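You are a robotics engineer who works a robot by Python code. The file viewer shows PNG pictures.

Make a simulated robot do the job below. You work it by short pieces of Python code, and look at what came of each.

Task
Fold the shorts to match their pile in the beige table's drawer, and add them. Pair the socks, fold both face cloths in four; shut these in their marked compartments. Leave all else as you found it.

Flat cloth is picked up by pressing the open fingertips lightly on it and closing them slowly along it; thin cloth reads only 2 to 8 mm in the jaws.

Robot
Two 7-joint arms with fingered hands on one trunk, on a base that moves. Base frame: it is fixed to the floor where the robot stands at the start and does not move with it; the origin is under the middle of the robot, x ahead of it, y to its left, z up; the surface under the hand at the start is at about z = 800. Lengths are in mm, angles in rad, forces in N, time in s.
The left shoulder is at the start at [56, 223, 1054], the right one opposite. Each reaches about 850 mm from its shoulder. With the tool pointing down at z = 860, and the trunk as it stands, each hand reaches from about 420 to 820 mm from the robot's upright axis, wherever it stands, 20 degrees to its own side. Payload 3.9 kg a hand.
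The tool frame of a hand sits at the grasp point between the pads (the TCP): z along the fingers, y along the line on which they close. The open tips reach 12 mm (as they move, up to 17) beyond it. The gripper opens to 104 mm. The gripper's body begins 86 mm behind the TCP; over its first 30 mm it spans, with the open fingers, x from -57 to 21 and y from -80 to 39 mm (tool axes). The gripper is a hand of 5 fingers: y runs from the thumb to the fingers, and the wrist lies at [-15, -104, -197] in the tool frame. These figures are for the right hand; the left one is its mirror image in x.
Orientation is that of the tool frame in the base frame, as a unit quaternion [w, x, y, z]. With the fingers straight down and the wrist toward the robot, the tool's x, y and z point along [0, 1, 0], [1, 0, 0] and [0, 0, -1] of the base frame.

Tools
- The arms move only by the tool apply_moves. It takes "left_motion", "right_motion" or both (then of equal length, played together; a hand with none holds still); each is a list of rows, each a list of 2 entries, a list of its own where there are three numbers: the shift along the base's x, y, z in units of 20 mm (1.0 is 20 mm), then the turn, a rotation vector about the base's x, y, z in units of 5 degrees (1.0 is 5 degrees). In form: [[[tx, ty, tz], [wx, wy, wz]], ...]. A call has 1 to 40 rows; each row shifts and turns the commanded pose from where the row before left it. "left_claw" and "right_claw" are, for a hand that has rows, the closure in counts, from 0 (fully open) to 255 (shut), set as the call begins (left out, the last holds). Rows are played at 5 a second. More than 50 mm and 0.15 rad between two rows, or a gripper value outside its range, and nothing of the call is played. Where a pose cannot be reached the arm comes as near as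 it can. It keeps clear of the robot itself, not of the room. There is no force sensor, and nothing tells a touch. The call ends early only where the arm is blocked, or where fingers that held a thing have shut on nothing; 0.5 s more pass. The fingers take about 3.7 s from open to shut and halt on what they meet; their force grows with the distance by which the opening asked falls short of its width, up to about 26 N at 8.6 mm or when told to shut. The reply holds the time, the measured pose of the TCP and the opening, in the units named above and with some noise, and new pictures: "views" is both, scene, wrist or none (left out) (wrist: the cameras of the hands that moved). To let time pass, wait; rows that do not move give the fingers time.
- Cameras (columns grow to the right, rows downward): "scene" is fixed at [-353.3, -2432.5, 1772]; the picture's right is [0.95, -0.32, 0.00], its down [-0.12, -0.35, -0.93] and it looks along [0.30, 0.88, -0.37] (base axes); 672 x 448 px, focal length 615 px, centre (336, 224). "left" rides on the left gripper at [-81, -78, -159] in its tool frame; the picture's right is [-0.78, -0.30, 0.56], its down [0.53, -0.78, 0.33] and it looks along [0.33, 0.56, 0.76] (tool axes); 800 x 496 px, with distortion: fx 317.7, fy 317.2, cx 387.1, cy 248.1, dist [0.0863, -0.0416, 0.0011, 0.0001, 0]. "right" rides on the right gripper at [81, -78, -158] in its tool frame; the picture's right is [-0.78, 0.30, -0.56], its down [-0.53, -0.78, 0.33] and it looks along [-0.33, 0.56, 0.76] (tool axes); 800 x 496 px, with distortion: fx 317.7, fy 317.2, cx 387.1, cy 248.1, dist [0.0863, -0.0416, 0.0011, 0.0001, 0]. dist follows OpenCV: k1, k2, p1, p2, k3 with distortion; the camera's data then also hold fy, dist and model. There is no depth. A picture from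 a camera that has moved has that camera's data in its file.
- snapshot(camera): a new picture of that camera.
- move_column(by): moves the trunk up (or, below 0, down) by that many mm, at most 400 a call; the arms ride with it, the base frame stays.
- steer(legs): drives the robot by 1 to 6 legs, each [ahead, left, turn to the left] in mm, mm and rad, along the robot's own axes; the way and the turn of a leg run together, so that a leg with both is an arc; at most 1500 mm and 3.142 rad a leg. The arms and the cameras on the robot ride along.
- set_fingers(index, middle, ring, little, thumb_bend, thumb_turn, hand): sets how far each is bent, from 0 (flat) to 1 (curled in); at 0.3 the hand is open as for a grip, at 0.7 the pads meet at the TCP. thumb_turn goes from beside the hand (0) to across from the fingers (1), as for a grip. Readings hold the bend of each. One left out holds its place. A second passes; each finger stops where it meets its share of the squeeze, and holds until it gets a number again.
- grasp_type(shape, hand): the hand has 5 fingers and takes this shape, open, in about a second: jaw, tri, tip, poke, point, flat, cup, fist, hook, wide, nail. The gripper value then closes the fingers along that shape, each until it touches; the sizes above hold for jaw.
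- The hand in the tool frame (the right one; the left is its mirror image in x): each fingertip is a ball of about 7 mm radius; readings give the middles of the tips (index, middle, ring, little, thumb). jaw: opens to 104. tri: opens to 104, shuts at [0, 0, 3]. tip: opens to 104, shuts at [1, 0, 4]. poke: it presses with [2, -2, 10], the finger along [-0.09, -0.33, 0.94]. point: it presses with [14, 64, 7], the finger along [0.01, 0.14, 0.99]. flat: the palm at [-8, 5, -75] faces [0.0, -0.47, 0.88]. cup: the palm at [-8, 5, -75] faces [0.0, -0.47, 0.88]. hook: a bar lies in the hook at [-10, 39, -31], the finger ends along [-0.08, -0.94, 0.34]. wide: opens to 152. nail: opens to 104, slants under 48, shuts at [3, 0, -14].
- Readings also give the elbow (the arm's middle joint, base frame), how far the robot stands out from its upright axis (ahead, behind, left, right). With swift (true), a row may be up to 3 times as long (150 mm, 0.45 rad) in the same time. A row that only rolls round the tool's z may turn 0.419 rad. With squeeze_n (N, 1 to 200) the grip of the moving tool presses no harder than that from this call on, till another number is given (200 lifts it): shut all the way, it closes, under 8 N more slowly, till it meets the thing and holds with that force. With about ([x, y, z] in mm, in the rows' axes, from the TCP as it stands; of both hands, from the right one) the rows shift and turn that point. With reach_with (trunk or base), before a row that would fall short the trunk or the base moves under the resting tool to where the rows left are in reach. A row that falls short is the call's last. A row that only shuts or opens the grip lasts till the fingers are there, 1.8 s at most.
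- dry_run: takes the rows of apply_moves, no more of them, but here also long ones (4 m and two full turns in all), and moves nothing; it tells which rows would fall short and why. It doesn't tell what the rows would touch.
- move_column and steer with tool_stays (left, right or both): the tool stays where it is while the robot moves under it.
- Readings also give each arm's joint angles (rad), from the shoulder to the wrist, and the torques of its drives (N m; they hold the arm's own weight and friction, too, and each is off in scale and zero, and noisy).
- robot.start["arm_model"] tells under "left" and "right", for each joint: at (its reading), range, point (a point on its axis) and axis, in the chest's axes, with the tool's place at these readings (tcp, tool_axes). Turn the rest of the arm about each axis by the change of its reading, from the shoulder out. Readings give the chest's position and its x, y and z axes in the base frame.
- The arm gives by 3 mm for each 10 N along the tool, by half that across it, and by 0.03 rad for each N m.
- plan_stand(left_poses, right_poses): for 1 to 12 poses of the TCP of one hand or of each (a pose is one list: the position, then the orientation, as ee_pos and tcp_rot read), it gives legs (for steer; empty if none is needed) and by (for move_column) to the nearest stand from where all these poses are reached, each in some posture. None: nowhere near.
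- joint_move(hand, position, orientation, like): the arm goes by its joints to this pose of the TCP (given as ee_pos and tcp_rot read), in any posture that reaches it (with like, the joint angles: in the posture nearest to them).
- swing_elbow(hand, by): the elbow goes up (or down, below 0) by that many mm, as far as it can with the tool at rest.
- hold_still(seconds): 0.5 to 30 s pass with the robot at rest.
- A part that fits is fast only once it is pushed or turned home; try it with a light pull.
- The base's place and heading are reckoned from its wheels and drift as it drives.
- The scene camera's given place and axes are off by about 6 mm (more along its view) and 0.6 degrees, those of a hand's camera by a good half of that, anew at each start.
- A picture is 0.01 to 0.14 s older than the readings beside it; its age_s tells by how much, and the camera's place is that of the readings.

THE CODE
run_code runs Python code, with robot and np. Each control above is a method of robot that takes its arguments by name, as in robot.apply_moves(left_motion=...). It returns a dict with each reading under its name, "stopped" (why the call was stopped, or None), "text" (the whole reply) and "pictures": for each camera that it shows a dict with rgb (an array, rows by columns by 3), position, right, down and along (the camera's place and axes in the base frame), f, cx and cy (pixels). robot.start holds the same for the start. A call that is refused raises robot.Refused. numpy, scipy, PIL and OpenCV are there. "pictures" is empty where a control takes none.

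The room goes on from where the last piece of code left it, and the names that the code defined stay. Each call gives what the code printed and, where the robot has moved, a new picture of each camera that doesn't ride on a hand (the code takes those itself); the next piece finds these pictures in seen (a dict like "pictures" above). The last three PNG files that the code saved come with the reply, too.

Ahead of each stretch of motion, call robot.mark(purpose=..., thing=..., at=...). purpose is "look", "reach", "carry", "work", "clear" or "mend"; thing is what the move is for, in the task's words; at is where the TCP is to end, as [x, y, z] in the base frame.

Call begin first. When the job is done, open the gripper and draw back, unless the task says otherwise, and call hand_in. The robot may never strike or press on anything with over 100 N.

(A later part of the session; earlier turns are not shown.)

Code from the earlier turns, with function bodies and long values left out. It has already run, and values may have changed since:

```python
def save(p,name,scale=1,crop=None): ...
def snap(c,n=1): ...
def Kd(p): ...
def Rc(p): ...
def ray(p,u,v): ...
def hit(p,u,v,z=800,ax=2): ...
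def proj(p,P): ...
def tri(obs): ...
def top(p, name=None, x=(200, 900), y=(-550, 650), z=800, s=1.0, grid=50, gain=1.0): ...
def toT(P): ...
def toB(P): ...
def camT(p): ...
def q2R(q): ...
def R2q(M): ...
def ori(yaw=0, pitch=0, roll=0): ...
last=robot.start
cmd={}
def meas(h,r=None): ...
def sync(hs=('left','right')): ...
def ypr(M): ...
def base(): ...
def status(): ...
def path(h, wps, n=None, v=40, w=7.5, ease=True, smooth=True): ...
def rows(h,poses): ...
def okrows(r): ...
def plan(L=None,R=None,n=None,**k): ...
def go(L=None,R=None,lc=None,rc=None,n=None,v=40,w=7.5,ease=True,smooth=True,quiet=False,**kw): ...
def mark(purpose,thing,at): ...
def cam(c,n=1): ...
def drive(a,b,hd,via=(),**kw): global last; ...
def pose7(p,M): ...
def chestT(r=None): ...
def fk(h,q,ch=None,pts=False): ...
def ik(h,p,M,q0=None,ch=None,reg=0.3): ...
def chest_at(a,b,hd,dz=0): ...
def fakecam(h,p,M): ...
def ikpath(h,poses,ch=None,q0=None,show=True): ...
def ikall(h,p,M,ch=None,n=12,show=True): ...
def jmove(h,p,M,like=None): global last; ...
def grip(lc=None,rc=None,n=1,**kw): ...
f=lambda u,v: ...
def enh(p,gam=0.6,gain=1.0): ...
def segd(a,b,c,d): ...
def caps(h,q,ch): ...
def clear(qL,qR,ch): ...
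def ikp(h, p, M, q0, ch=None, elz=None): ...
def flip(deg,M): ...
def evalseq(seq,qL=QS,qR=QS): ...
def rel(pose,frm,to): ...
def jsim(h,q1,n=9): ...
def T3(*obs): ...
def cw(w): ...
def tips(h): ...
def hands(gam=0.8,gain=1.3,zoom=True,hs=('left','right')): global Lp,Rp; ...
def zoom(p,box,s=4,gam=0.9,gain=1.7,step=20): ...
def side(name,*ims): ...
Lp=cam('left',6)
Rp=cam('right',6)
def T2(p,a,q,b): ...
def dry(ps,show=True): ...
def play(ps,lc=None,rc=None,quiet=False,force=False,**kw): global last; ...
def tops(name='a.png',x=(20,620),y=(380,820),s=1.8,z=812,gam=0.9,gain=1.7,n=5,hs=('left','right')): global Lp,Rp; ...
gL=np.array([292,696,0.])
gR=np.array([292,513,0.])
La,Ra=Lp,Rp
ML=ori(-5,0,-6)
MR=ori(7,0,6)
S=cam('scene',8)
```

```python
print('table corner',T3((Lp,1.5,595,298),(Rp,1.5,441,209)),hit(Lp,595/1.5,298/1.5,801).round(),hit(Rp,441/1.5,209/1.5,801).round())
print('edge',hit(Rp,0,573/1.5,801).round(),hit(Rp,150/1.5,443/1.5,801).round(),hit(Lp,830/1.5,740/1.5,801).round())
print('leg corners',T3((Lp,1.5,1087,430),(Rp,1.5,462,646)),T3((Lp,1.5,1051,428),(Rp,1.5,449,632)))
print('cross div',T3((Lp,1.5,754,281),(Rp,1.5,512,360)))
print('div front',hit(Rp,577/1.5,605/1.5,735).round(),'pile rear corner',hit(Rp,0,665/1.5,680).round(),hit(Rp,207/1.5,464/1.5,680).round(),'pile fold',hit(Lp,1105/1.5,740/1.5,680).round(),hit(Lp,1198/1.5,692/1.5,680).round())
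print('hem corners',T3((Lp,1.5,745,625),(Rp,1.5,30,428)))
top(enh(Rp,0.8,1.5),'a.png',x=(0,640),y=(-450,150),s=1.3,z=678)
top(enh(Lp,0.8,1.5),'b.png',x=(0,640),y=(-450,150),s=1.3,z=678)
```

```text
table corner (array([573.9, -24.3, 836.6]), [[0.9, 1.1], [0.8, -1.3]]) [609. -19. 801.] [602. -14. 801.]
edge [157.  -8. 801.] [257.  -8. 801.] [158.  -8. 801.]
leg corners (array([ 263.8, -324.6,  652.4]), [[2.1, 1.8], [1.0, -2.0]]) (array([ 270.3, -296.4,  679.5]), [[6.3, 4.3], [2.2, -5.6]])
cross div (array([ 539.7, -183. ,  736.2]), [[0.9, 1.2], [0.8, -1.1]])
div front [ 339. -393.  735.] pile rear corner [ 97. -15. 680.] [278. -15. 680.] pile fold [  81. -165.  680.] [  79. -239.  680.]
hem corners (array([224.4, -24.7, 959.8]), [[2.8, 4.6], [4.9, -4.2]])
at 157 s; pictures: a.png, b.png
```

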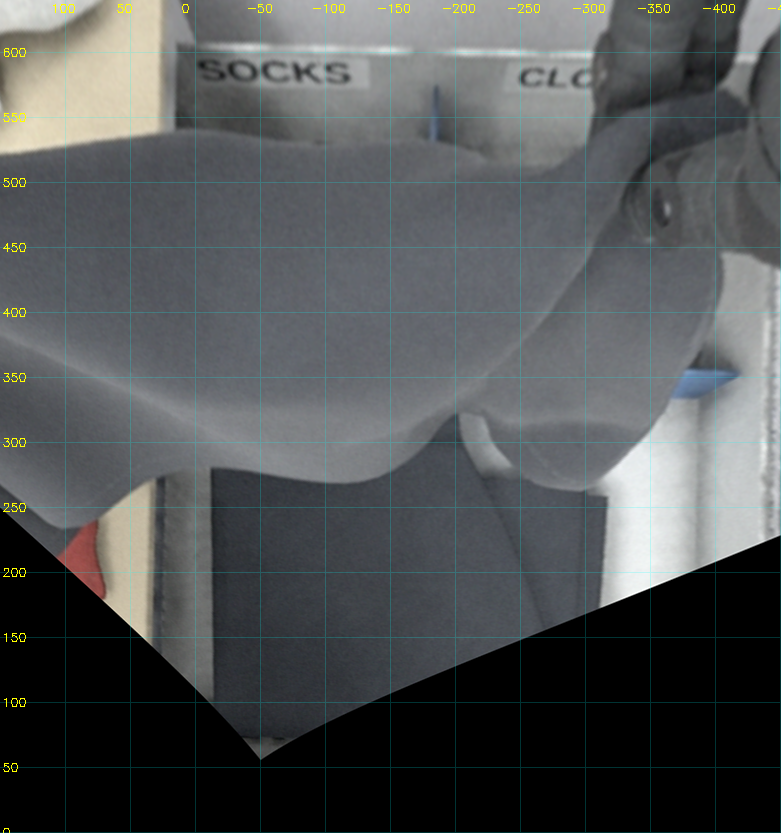

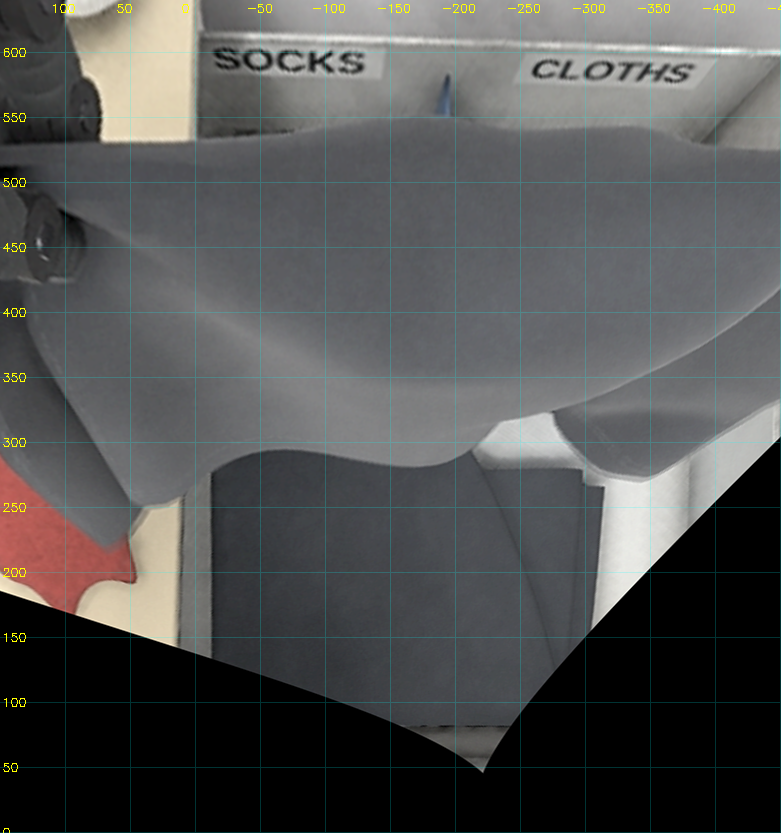

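```python
def both(a,z,pt,bl=-82,br=-274,rl=-2,rr=8): return ([a,bl,z],ori(-4,pt,rl)),([a,br,z],ori(8,pt,rr))
W=[both(400,1050,10),both(485,960,22),both(470,850,25),both(410,805,25),both(310,785,20)]
go(L=[w[0] for w in W],R=[w[1] for w in W],v=28)
hands(gam=0.8,gain=1.5,zoom=False)
S=cam('scene',8); save(enh(S,0.7,1.3),'s.png',6,(280,220,470,350))
```

```text
t 162.0 stopped None base [-301.3 -175.7    0.8] trunk [-178.0, 213.0]
left [310.2 -85.1 785.3] [-4.1 20.2 -2. ] err [ 0.2 -3.1  0.3] w 0.0 jaw elb [  38.  213. 1035.] q [ 1.69  0.56 -1.9   1.81  0.36 -1.06  1.7 ]
right [ 309.3 -274.8  784.5] [ 7.9 20.   8.3] err [-0.7 -0.8 -0.5] w 0.0 jaw elb [   1. -598.  957.] q [ 1.34  0.74 -1.45  1.85  0.34 -0.98  1.39]
at 162 s; pictures: scene, l.png, r.png, s.png
```

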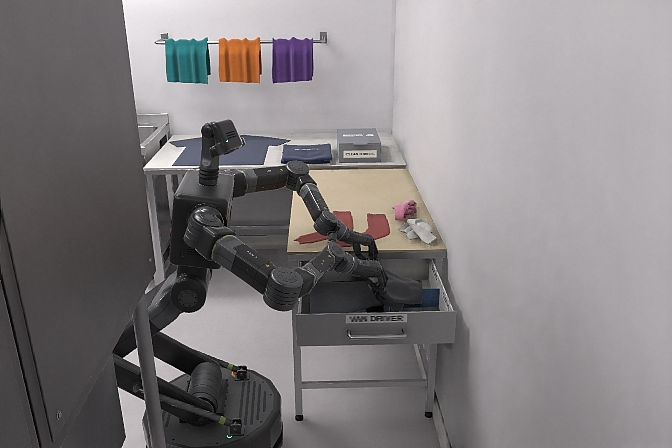

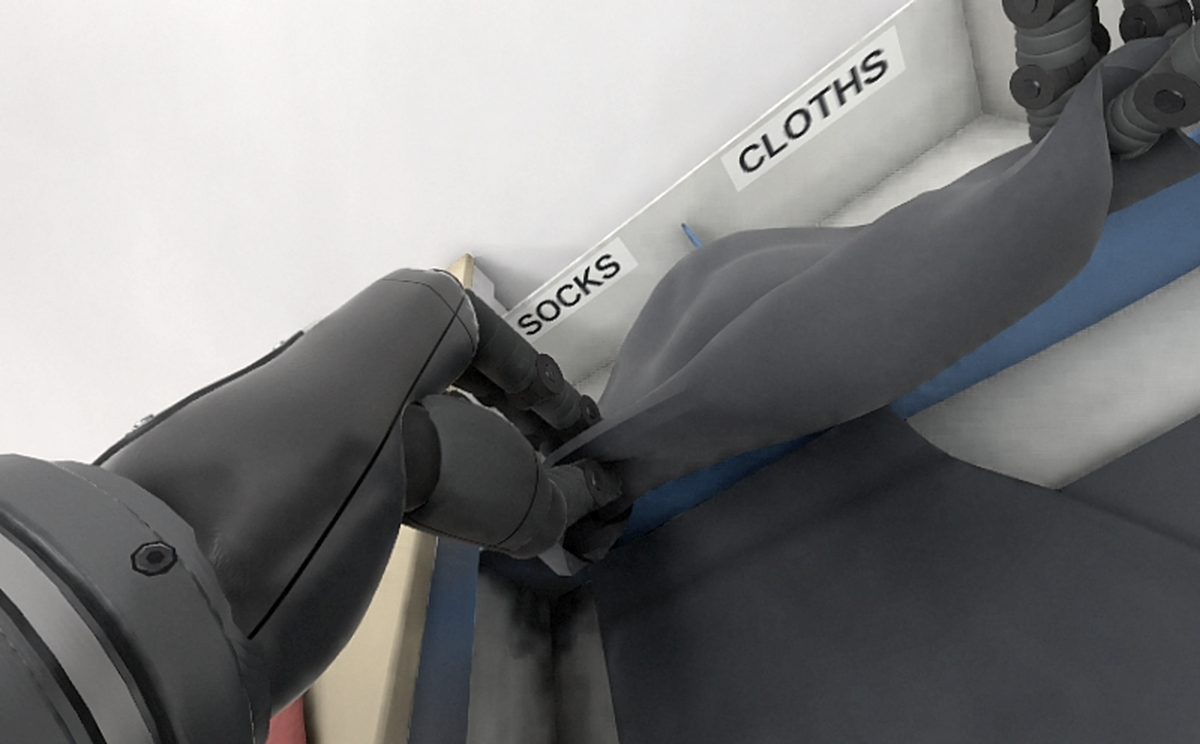

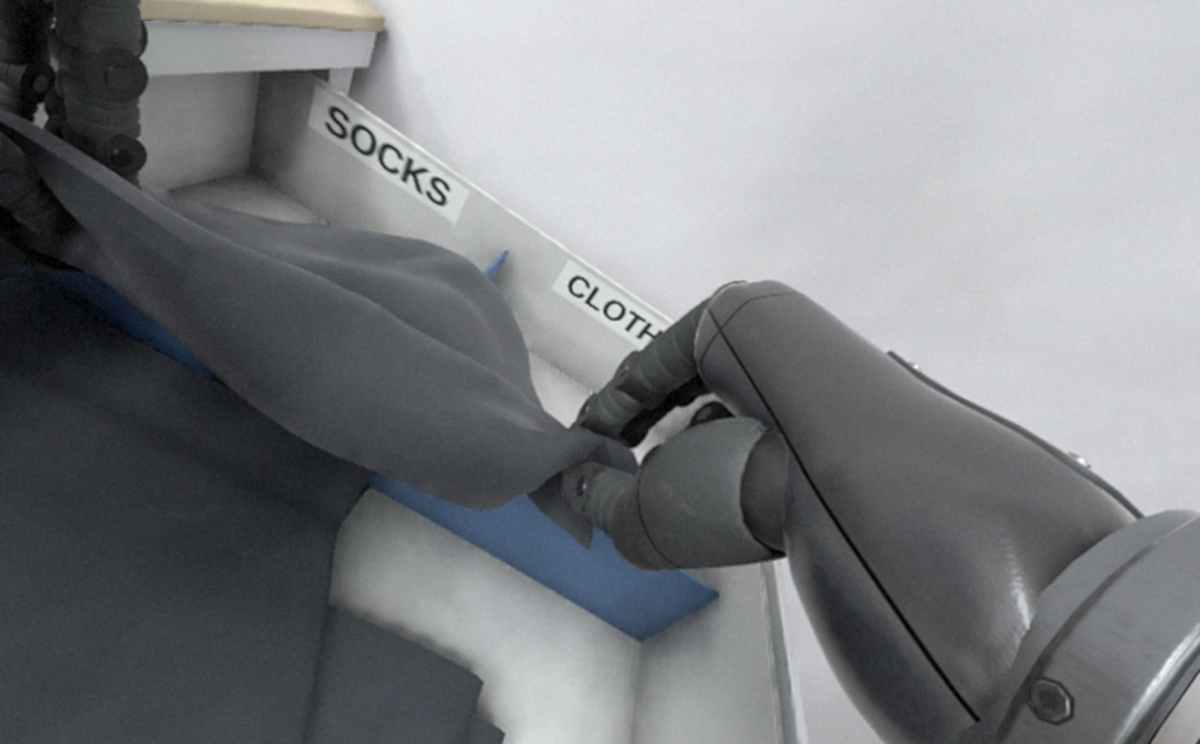

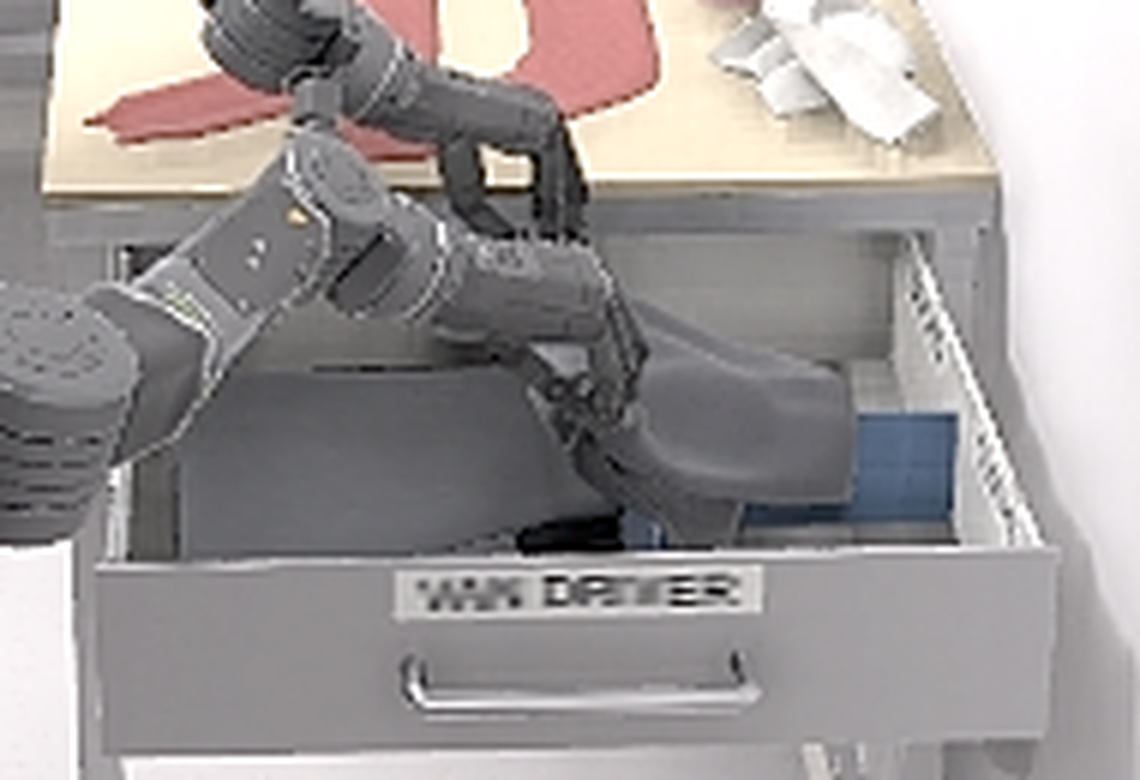

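```python
W=[both(200,768,10,-82,-272),both(135,750,-2,-82,-272),both(115,728,-6,-82,-272)]
go(L=[w[0] for w in W],R=[w[1] for w in W],v=22)
hands(gam=0.8,gain=1.6,zoom=False)
S=cam('scene',8); save(enh(S,0.7,1.3),'s.png',6,(280,220,470,350))
```

```text
t 165.0 stopped None base [-301.3 -175.7    0.8] trunk [-178.0, 213.0]
left [114.9 -84.2 728.7] [-3.9 -6.1 -2.1] err [-0.1 -2.2  0.7] w 0.0 jaw elb [  24.  234. 1025.] q [ 1.65  0.64 -1.92  2.21  0.7  -1.28  1.71]
right [ 114.8 -273.1  728.2] [ 8.  -5.9  8.3] err [-0.2 -1.1  0.2] w 0.0 jaw elb [ -26. -624.  955.] q [ 1.29  0.85 -1.54  2.25  0.65 -1.26  1.42]
at 165 s; pictures: scene, l.png, r.png, s.png
```

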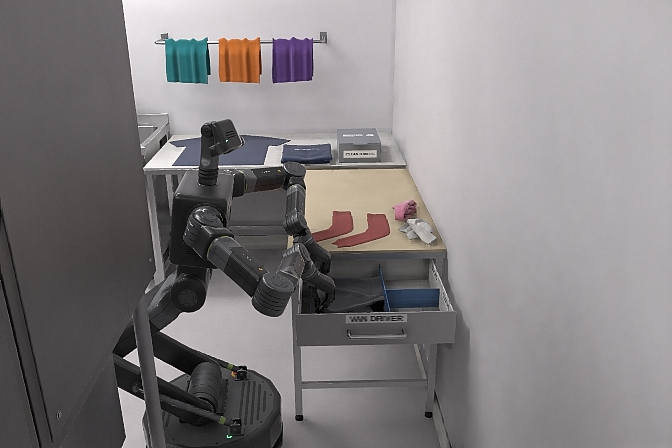

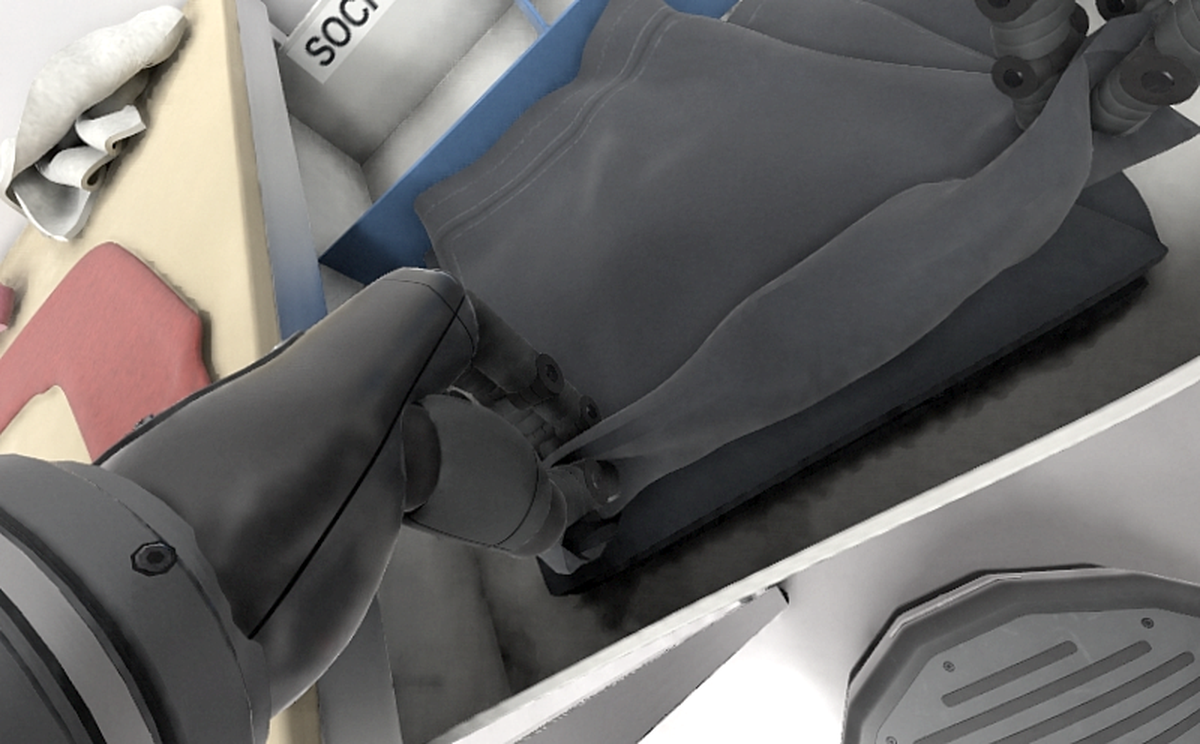

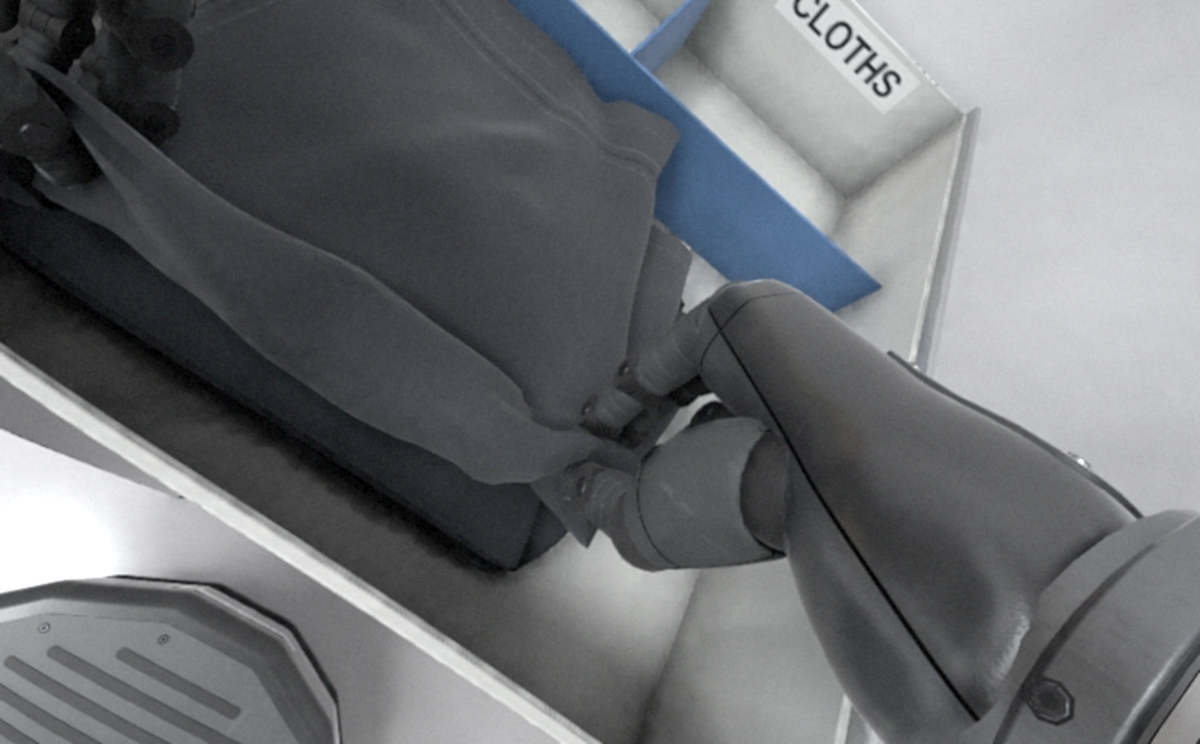

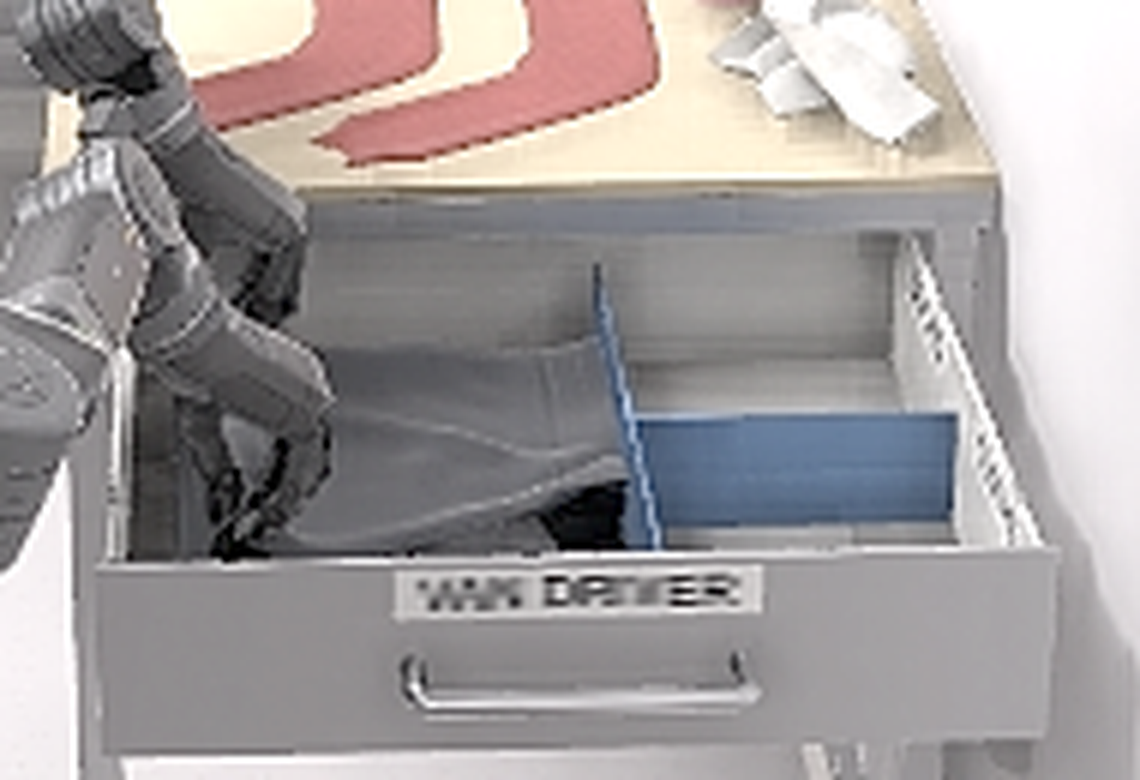

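```python
for z in (745,752): print(z,[hit(Lp,u/1.5,v/1.5,z).round() for u,v in [(440,735),(800,548),(1195,354)]],[hit(Rp,u/1.5,v/1.5,z).round() for u,v in [(0,345),(300,545),(600,742)]])
print('pile fold corner',T3((Lp,1.5,1167,250),(Rp,1.5,515,569)))
W=[both(106,716,-7,-82,-272),both(104,709,-7,-82,-272)]
go(L=[w[0] for w in W],R=[w[1] for w in W],v=10)
```

```text
745 [array([ 56.,   4., 745.]), array([  52., -137.,  745.]), array([  49., -231.,  745.])] [array([  45., -127.,  745.]), array([  43., -214.,  745.]), array([  41., -319.,  745.])]
752 [array([ 55.,  -4., 752.]), array([  52., -137.,  752.]), array([  49., -227.,  752.])] [array([  45., -132.,  752.]), array([  43., -214.,  752.]), array([  42., -315.,  752.])]
pile fold corner (array([  80.4, -292. ,  663.1]), [[4.0, 3.0], [1.7, -3.2]])
t 166.5 stopped None base [-301.3 -175.7    0.8] trunk [-178.0, 213.0]
left [104.2 -84.7 710.5] [-3.9 -6.6 -2.2] err [ 0.2 -2.7  1.5] w 0.0 jaw elb [  25.  231. 1016.] q [ 1.62  0.62 -1.96  2.2   0.65 -1.28  1.75]
right [ 104.1 -273.6  710.1] [ 8.  -6.8  8.1] err [ 0.1 -1.6  1.1] w 0.0 jaw elb [ -30. -623.  947.] q [ 1.24  0.84 -1.56  2.24  0.6  -1.25  1.43]
at 167 s; pictures: scene
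```

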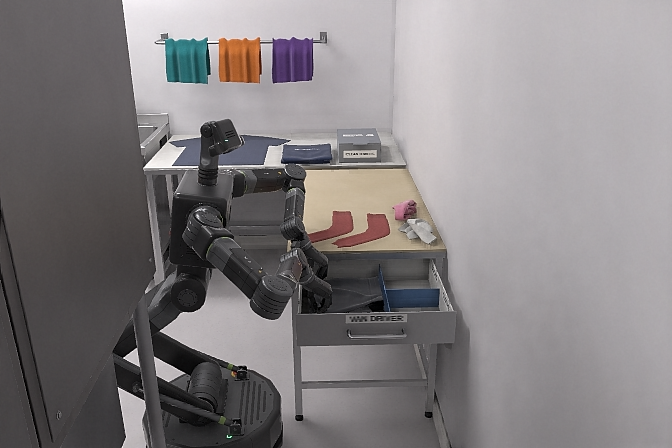

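```python
mark('clear','shorts',[150,-290,880])
W=[both(104,714,-12,-82,-272),both(100,724,-20,-82,-272)]
go(L=[w[0] for w in W],R=[w[1] for w in W],n=6,lc=cw(30),rc=cw(30),quiet=True)
W=[both(86,738,-24,-82,-272),both(84,775,-20,-82,-272),both(130,880,-5,-70,-300)]
go(L=[w[0] for w in W],R=[w[1] for w in W],v=25)
tops(x=(0,420),y=(-420,60),s=1.7,z=700,gain=2.0)
save(enh(Lp,0.8,1.6),'l.png',1.5)
S=cam('scene',8); save(enh(S,0.7,1.3),'s.png',6,(280,220,470,350))
```

```text
t 171.3 stopped None base [-301.3 -175.7    0.8] trunk [-178.0, 213.0]
left [130.1 -72.9 880.4] [-3.9 -5.1 -1.7] err [ 0.1 -2.9  0.4] w 29.9 jaw elb [   4.  253. 1118.] q [ 1.99  0.71 -1.73  2.26  1.17 -1.38  1.53]
right [ 130.2 -302.8  878.8] [ 8.  -5.1  8.2] err [ 0.2 -2.8 -1.2] w 29.6 jaw elb [ -30. -647. 1035.] q [ 1.62  0.95 -1.33  2.31  1.13 -1.41  1.27]
at 171 s; pictures: scene, a.png, l.png, s.png
```

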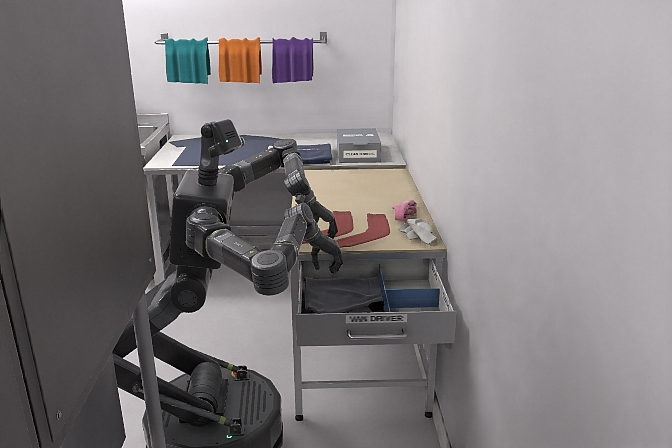

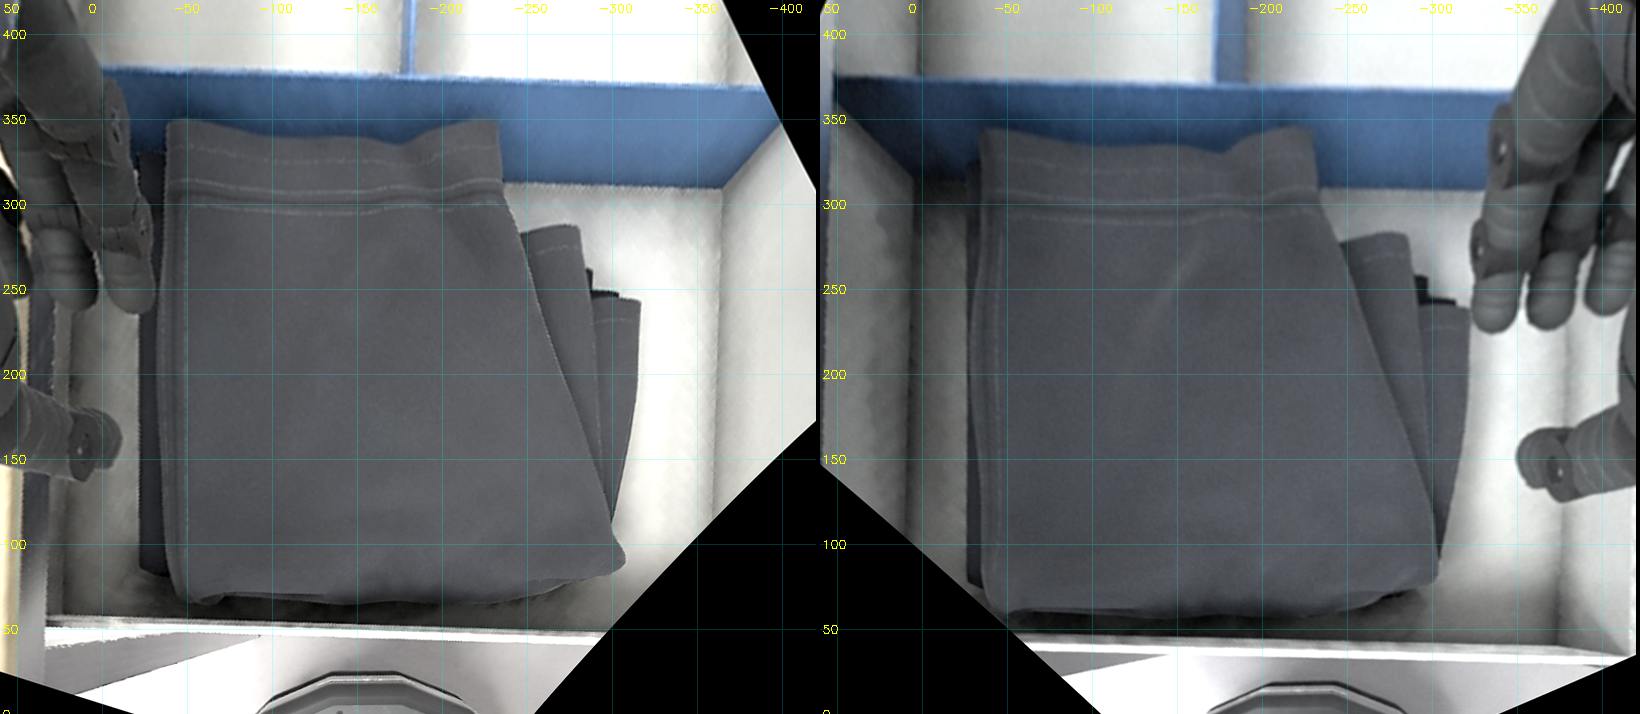

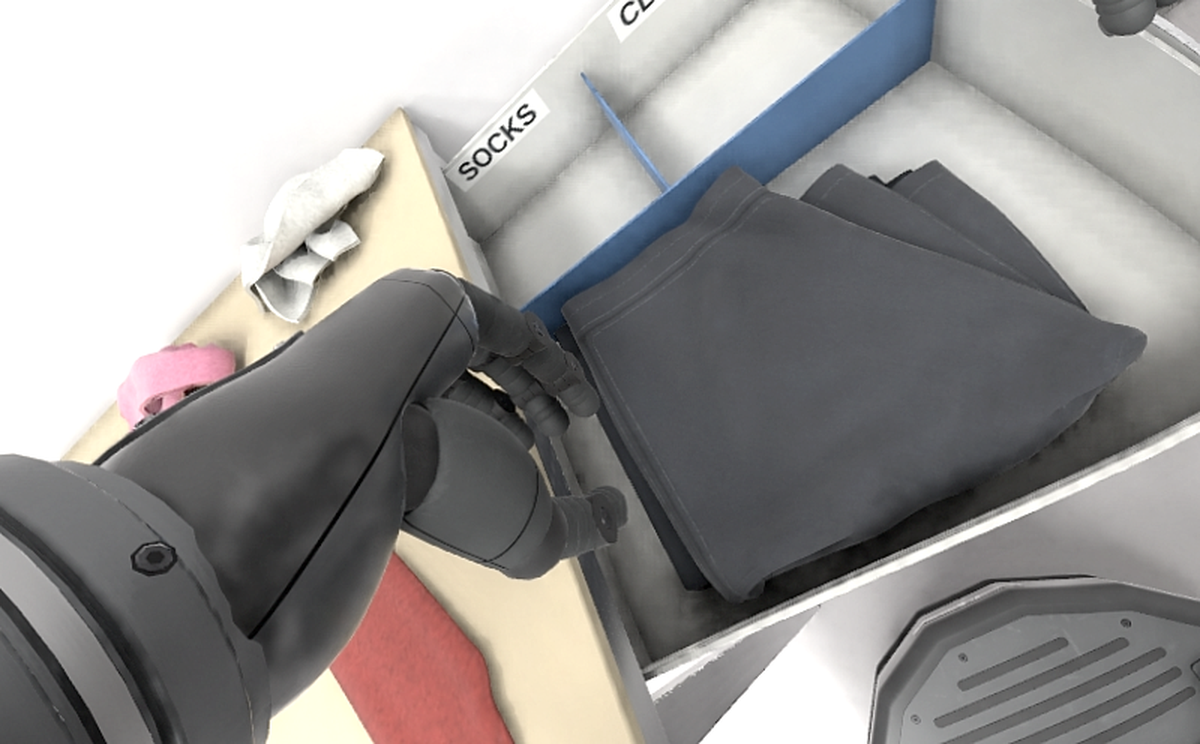

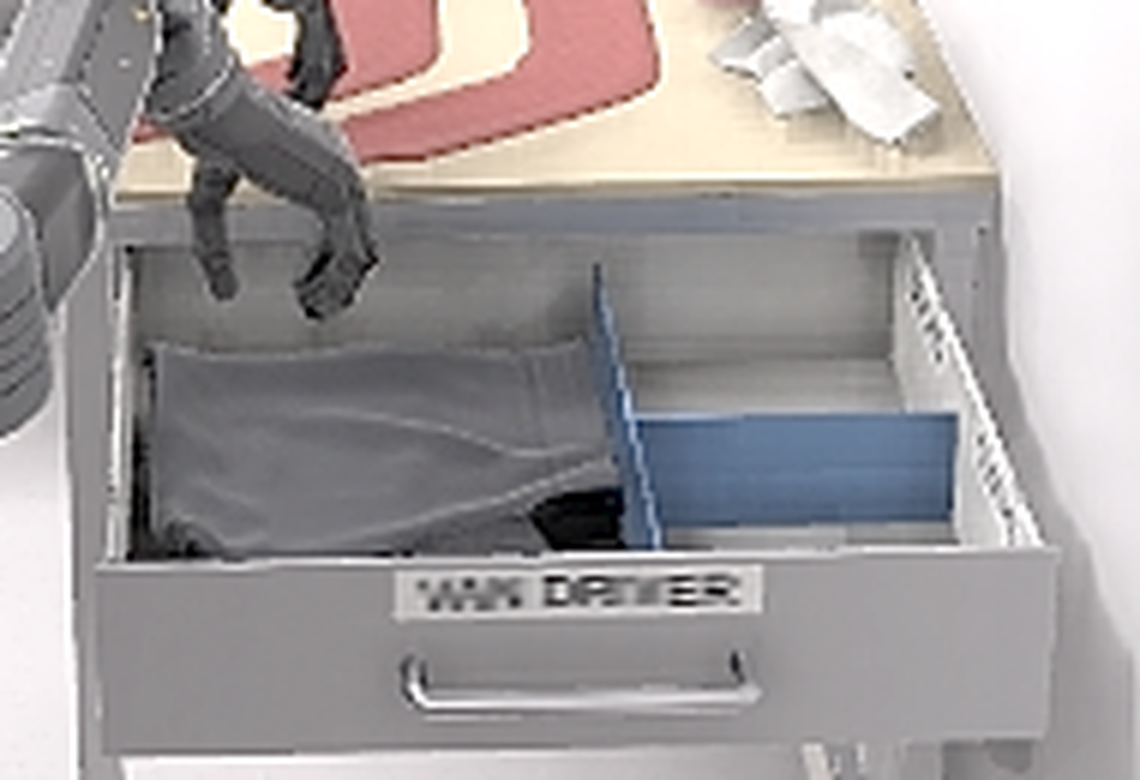

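```python
SH_L,SH_R=Lp,Rp
mark('reach','socks',[215,65,815])
drive(-303,195,-11,via=[(-308,30,-4)])
La,Ra=cam('left',2),cam('right',2)
go(L=[([345,390,930],ori(-65))],R=[([190,50,930],ori(27))],lc=cw(48),rc=cw(48))
tops(x=(0,640),y=(-50,560),s=1.3,z=805,gain=1.2)
```

```text
t 174.4 stopped None base [-298.7  191.4  -11.9] trunk [-178.0, 214.0]
left [142.8 200.3 880.2] [-16.4  -5.1  -1.8] err [0. 0. 0.] w 29.9 jaw elb [  90.  546. 1117.] q [ 1.99  0.71 -1.73  2.26  1.17 -1.38  1.53]
right [ 93.4 -24.4 879.4] [-4.5 -5.   8.1] err [0. 0. 0.] w 29.6 jaw elb [-137. -326. 1035.] q [ 1.62  0.95 -1.33  2.31  1.13 -1.41  1.27]
t 177.1 stopped None base [-298.7  191.4  -11.9] trunk [-178.0, 214.0]
left [345.2 389.9 929.7] [-64.9   0.1  -0.1] err [ 0.2 -0.1 -0.3] w 46.8 jaw elb [  43.  623. 1080.] q [ 1.87  1.   -1.54  1.32  1.98 -1.2  -0.65]
right [189.6  50.2 929.3] [27.  -0.4 -0. ] err [-0.4  0.2 -0.7] w 46.5 jaw elb [ -51. -262. 1054.] q [ 1.71  0.62 -1.31  1.91  1.27 -1.29  0.63]
at 177 s; pictures: scene, a.png
```

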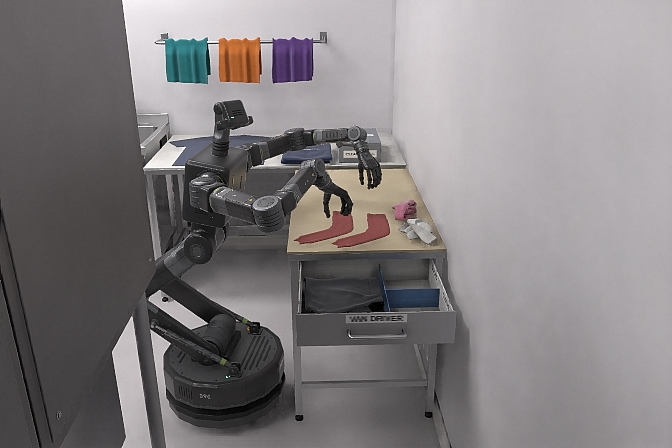

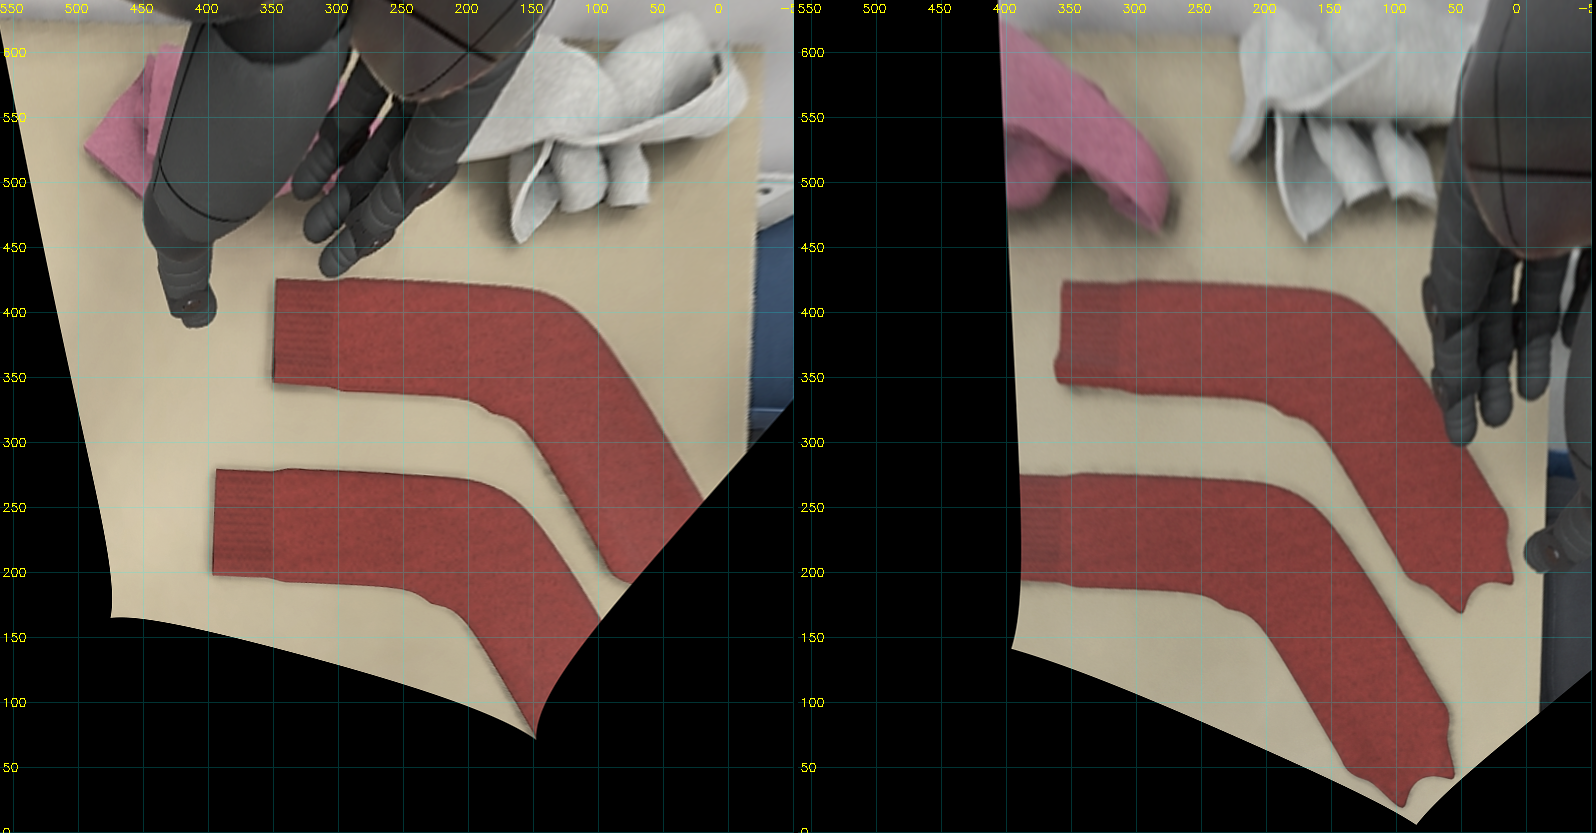

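```python
def touch(L=None,R=None,z0=818,z1=810,want=2.2,step=1.5,via=45):
    # L,R: (xy, M); land softly until each hand is held up by `want` mm
    d={h:x for h,x in (('left',L),('right',R)) if x is not None}
    k={'left':'L','right':'R'}
    go(**{k[h]:([([x[0][0],x[0][1],z0+via],x[1])] if via else [])+[([x[0][0],x[0][1],z0],x[1])] for h,x in d.items()},v=32,quiet=True)
    e0={h:(meas(h)[0]-cmd[h][0])[2] for h in d}; z={h:z0-4.5 for h in d}
    for i in range(5):
        go(**{k[h]:[([x[0][0],x[0][1],z[h]],x[1])] for h,x in d.items()},n=1,quiet=True)
        e={h:(meas(h)[0]-cmd[h][0])[2] for h in d}; print({h:(round(z[h],1),round(e0[h],1),round(e[h],1)) for h in d})
        need=[h for h in d if e[h]-min(e0[h],1.0)<want-0.6 and z[h]>z1]
        if not need: break
        for h in need: z[h]=max(z1,z[h]-max(step,want-(e[h]-min(e0[h],1.0))))
ML=ori(-78,1);MR=ori(32,1)
touch(L=((380,314),ML),R=((224,68),MR),z0=817.5,z1=809)
hands(gain=1.2)
```

```text
{'left': (813.0, np.float64(0.2), np.float64(1.0)), 'right': (813.0, np.float64(0.1), np.float64(0.6))}
{'left': (811.5, np.float64(0.2), np.float64(2.1)), 'right': (np.float64(811.3), np.float64(0.1), np.float64(2.1))}
at 180 s; pictures: scene, l.png, r.png
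```

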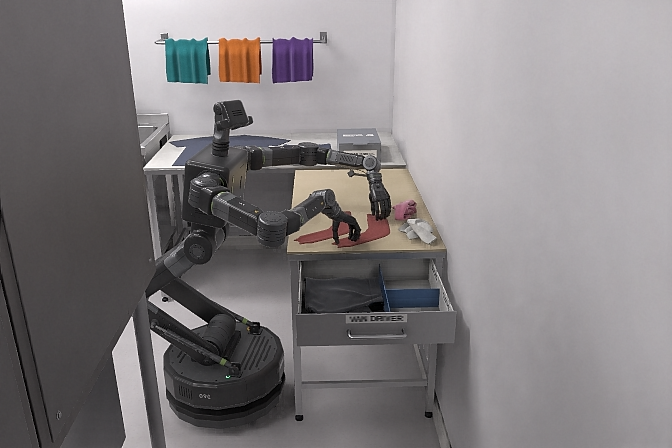

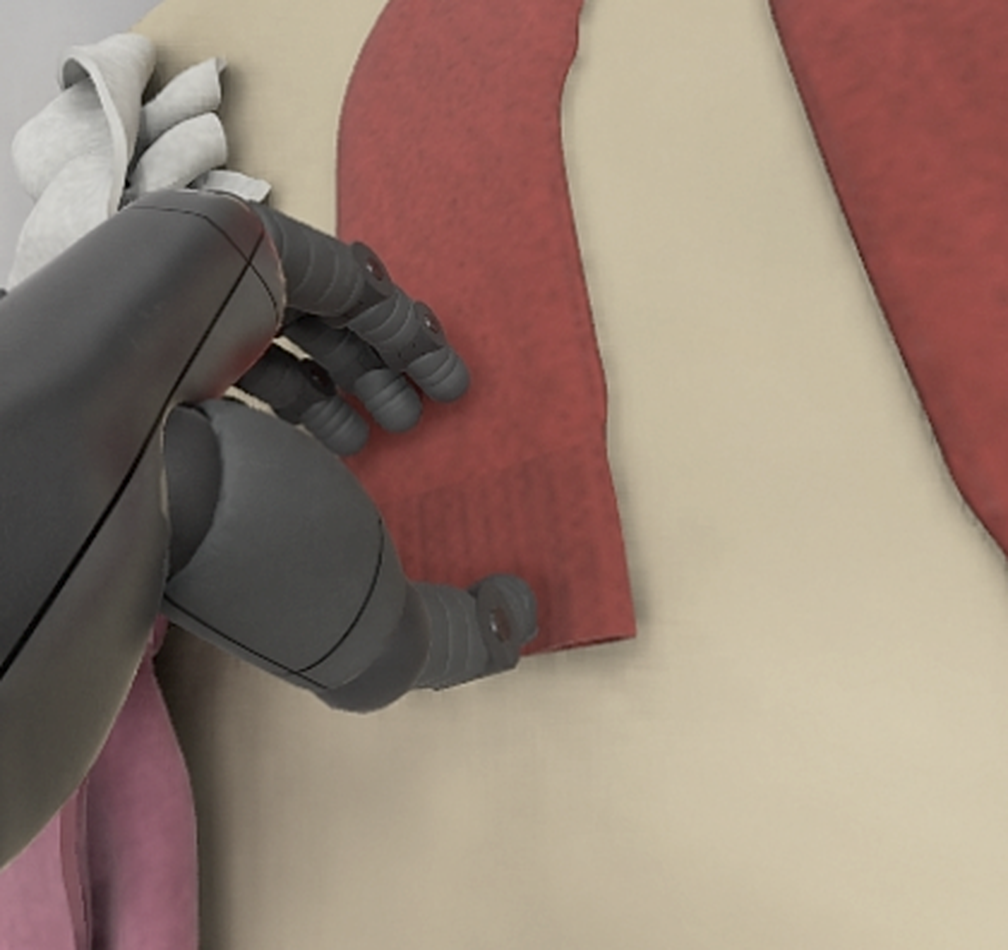

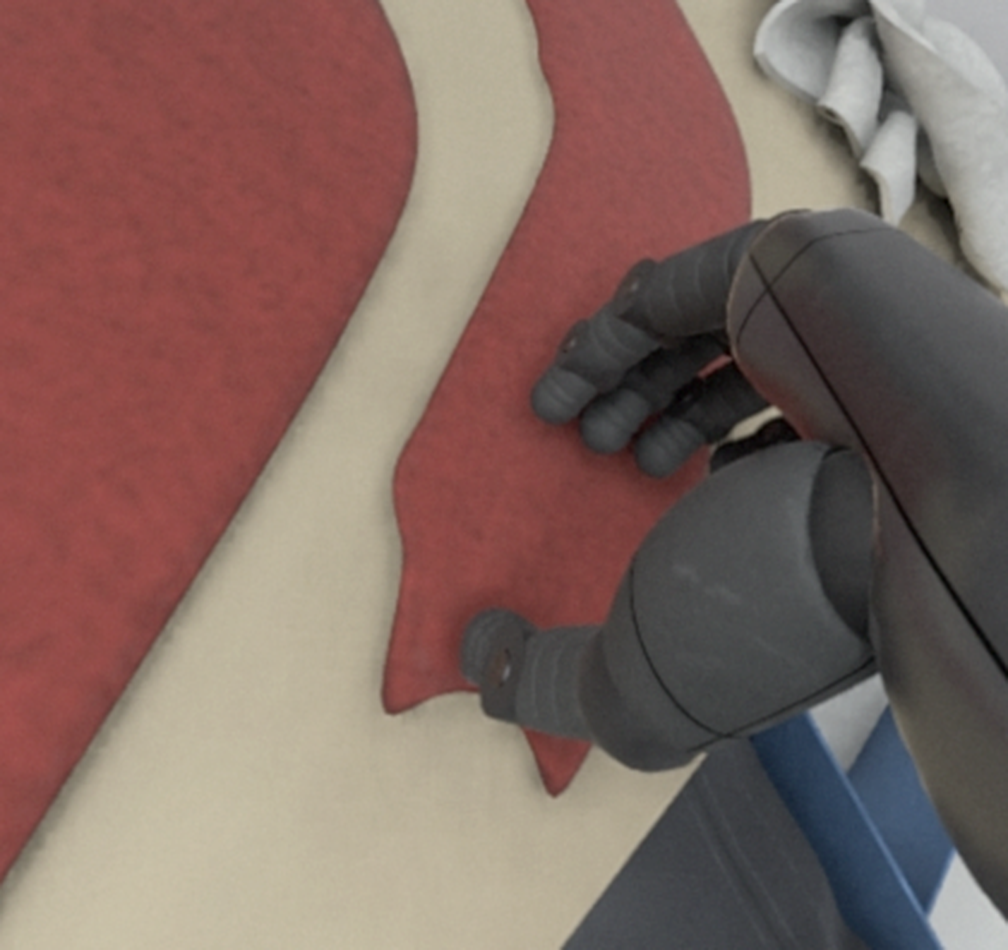

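```python
def hd(M): v=M[:,1].copy(); v[2]=0; return v/np.linalg.norm(v)
mark('carry','socks',[95,125,822])
pL=cmd['left'][0]+21*hd(ML); pR=cmd['right'][0]+21*hd(MR)
go(L=[(pL,None)],R=[(pR,None)],n=9,ease=False,lc=255,rc=255)
print(last['left_fingertips'],last['right_fingertips'])
inw=np.array([-0.78,0.62,0]); ax=np.array([0.62,0.78,0]); D=np.array([-148,46,0.])
go(L=[(pL+[0,0,35],None),(pL+[0,0,95]+0.25*D+ax*8,None)],R=[(pR+[0,0,35],None),(pR+[0,0,95]+0.25*D-ax*8,None)],v=25)
hands(gain=1.2,zoom=False)
S=cam('scene',8); save(enh(S,0.8,1.1),'s.png',7,(280,170,450,270))
```

```text
t 182.8 stopped None base [-298.7  191.4  -11.9] trunk [-178.0, 214.0]
left [383.8 292.1 814. ] [-77.9   1.   -0.3] err [-0.6 -1.4  2.5] w 0.0 jaw elb [ 102.  533. 1029.] q [ 1.64  0.68 -1.53  0.99  2.07 -1.1  -0.99]
right [241.1  77.8 814.1] [32.   1.   0.2] err [-0.8 -1.3  2.8] w 0.0 jaw elb [ -31. -231.  995.] q [ 1.52  0.5  -1.43  1.69  1.1  -1.03  0.48]
[[-5.8, 3.3, 3.8], [11.0, 1.9, 3.2], [28.1, -0.1, 1.6], [42.9, 1.7, -12.6], [1.6, -9.8, 4.2]] [[5.7, 1.3, 3.8], [-10.9, 3.8, 4.1], [-28.2, 0.3, 0.5], [-43.0, 2.0, -12.5], [0.0, -12.3, 4.6]]
t 184.5 stopped None base [-298.7  191.4  -11.9] trunk [-178.0, 214.0]
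left [352.5 310.6 906.4] [-77.9   1.3   0. ] err [ 0.1 -0.6 -0.1] w 0.0 jaw elb [  82.  573. 1072.] q [ 1.81  0.81 -1.53  1.21  2.06 -1.2  -0.83]
right [199.3  83.6 906. ] [32.   1.   0.2] err [-0.6 -0.8 -0.3] w 0.0 jaw elb [ -35. -245. 1042.] q [ 1.68  0.55 -1.35  1.87  1.23 -1.21  0.59]
at 186 s; pictures: scene, l.png, r.png, s.png
```

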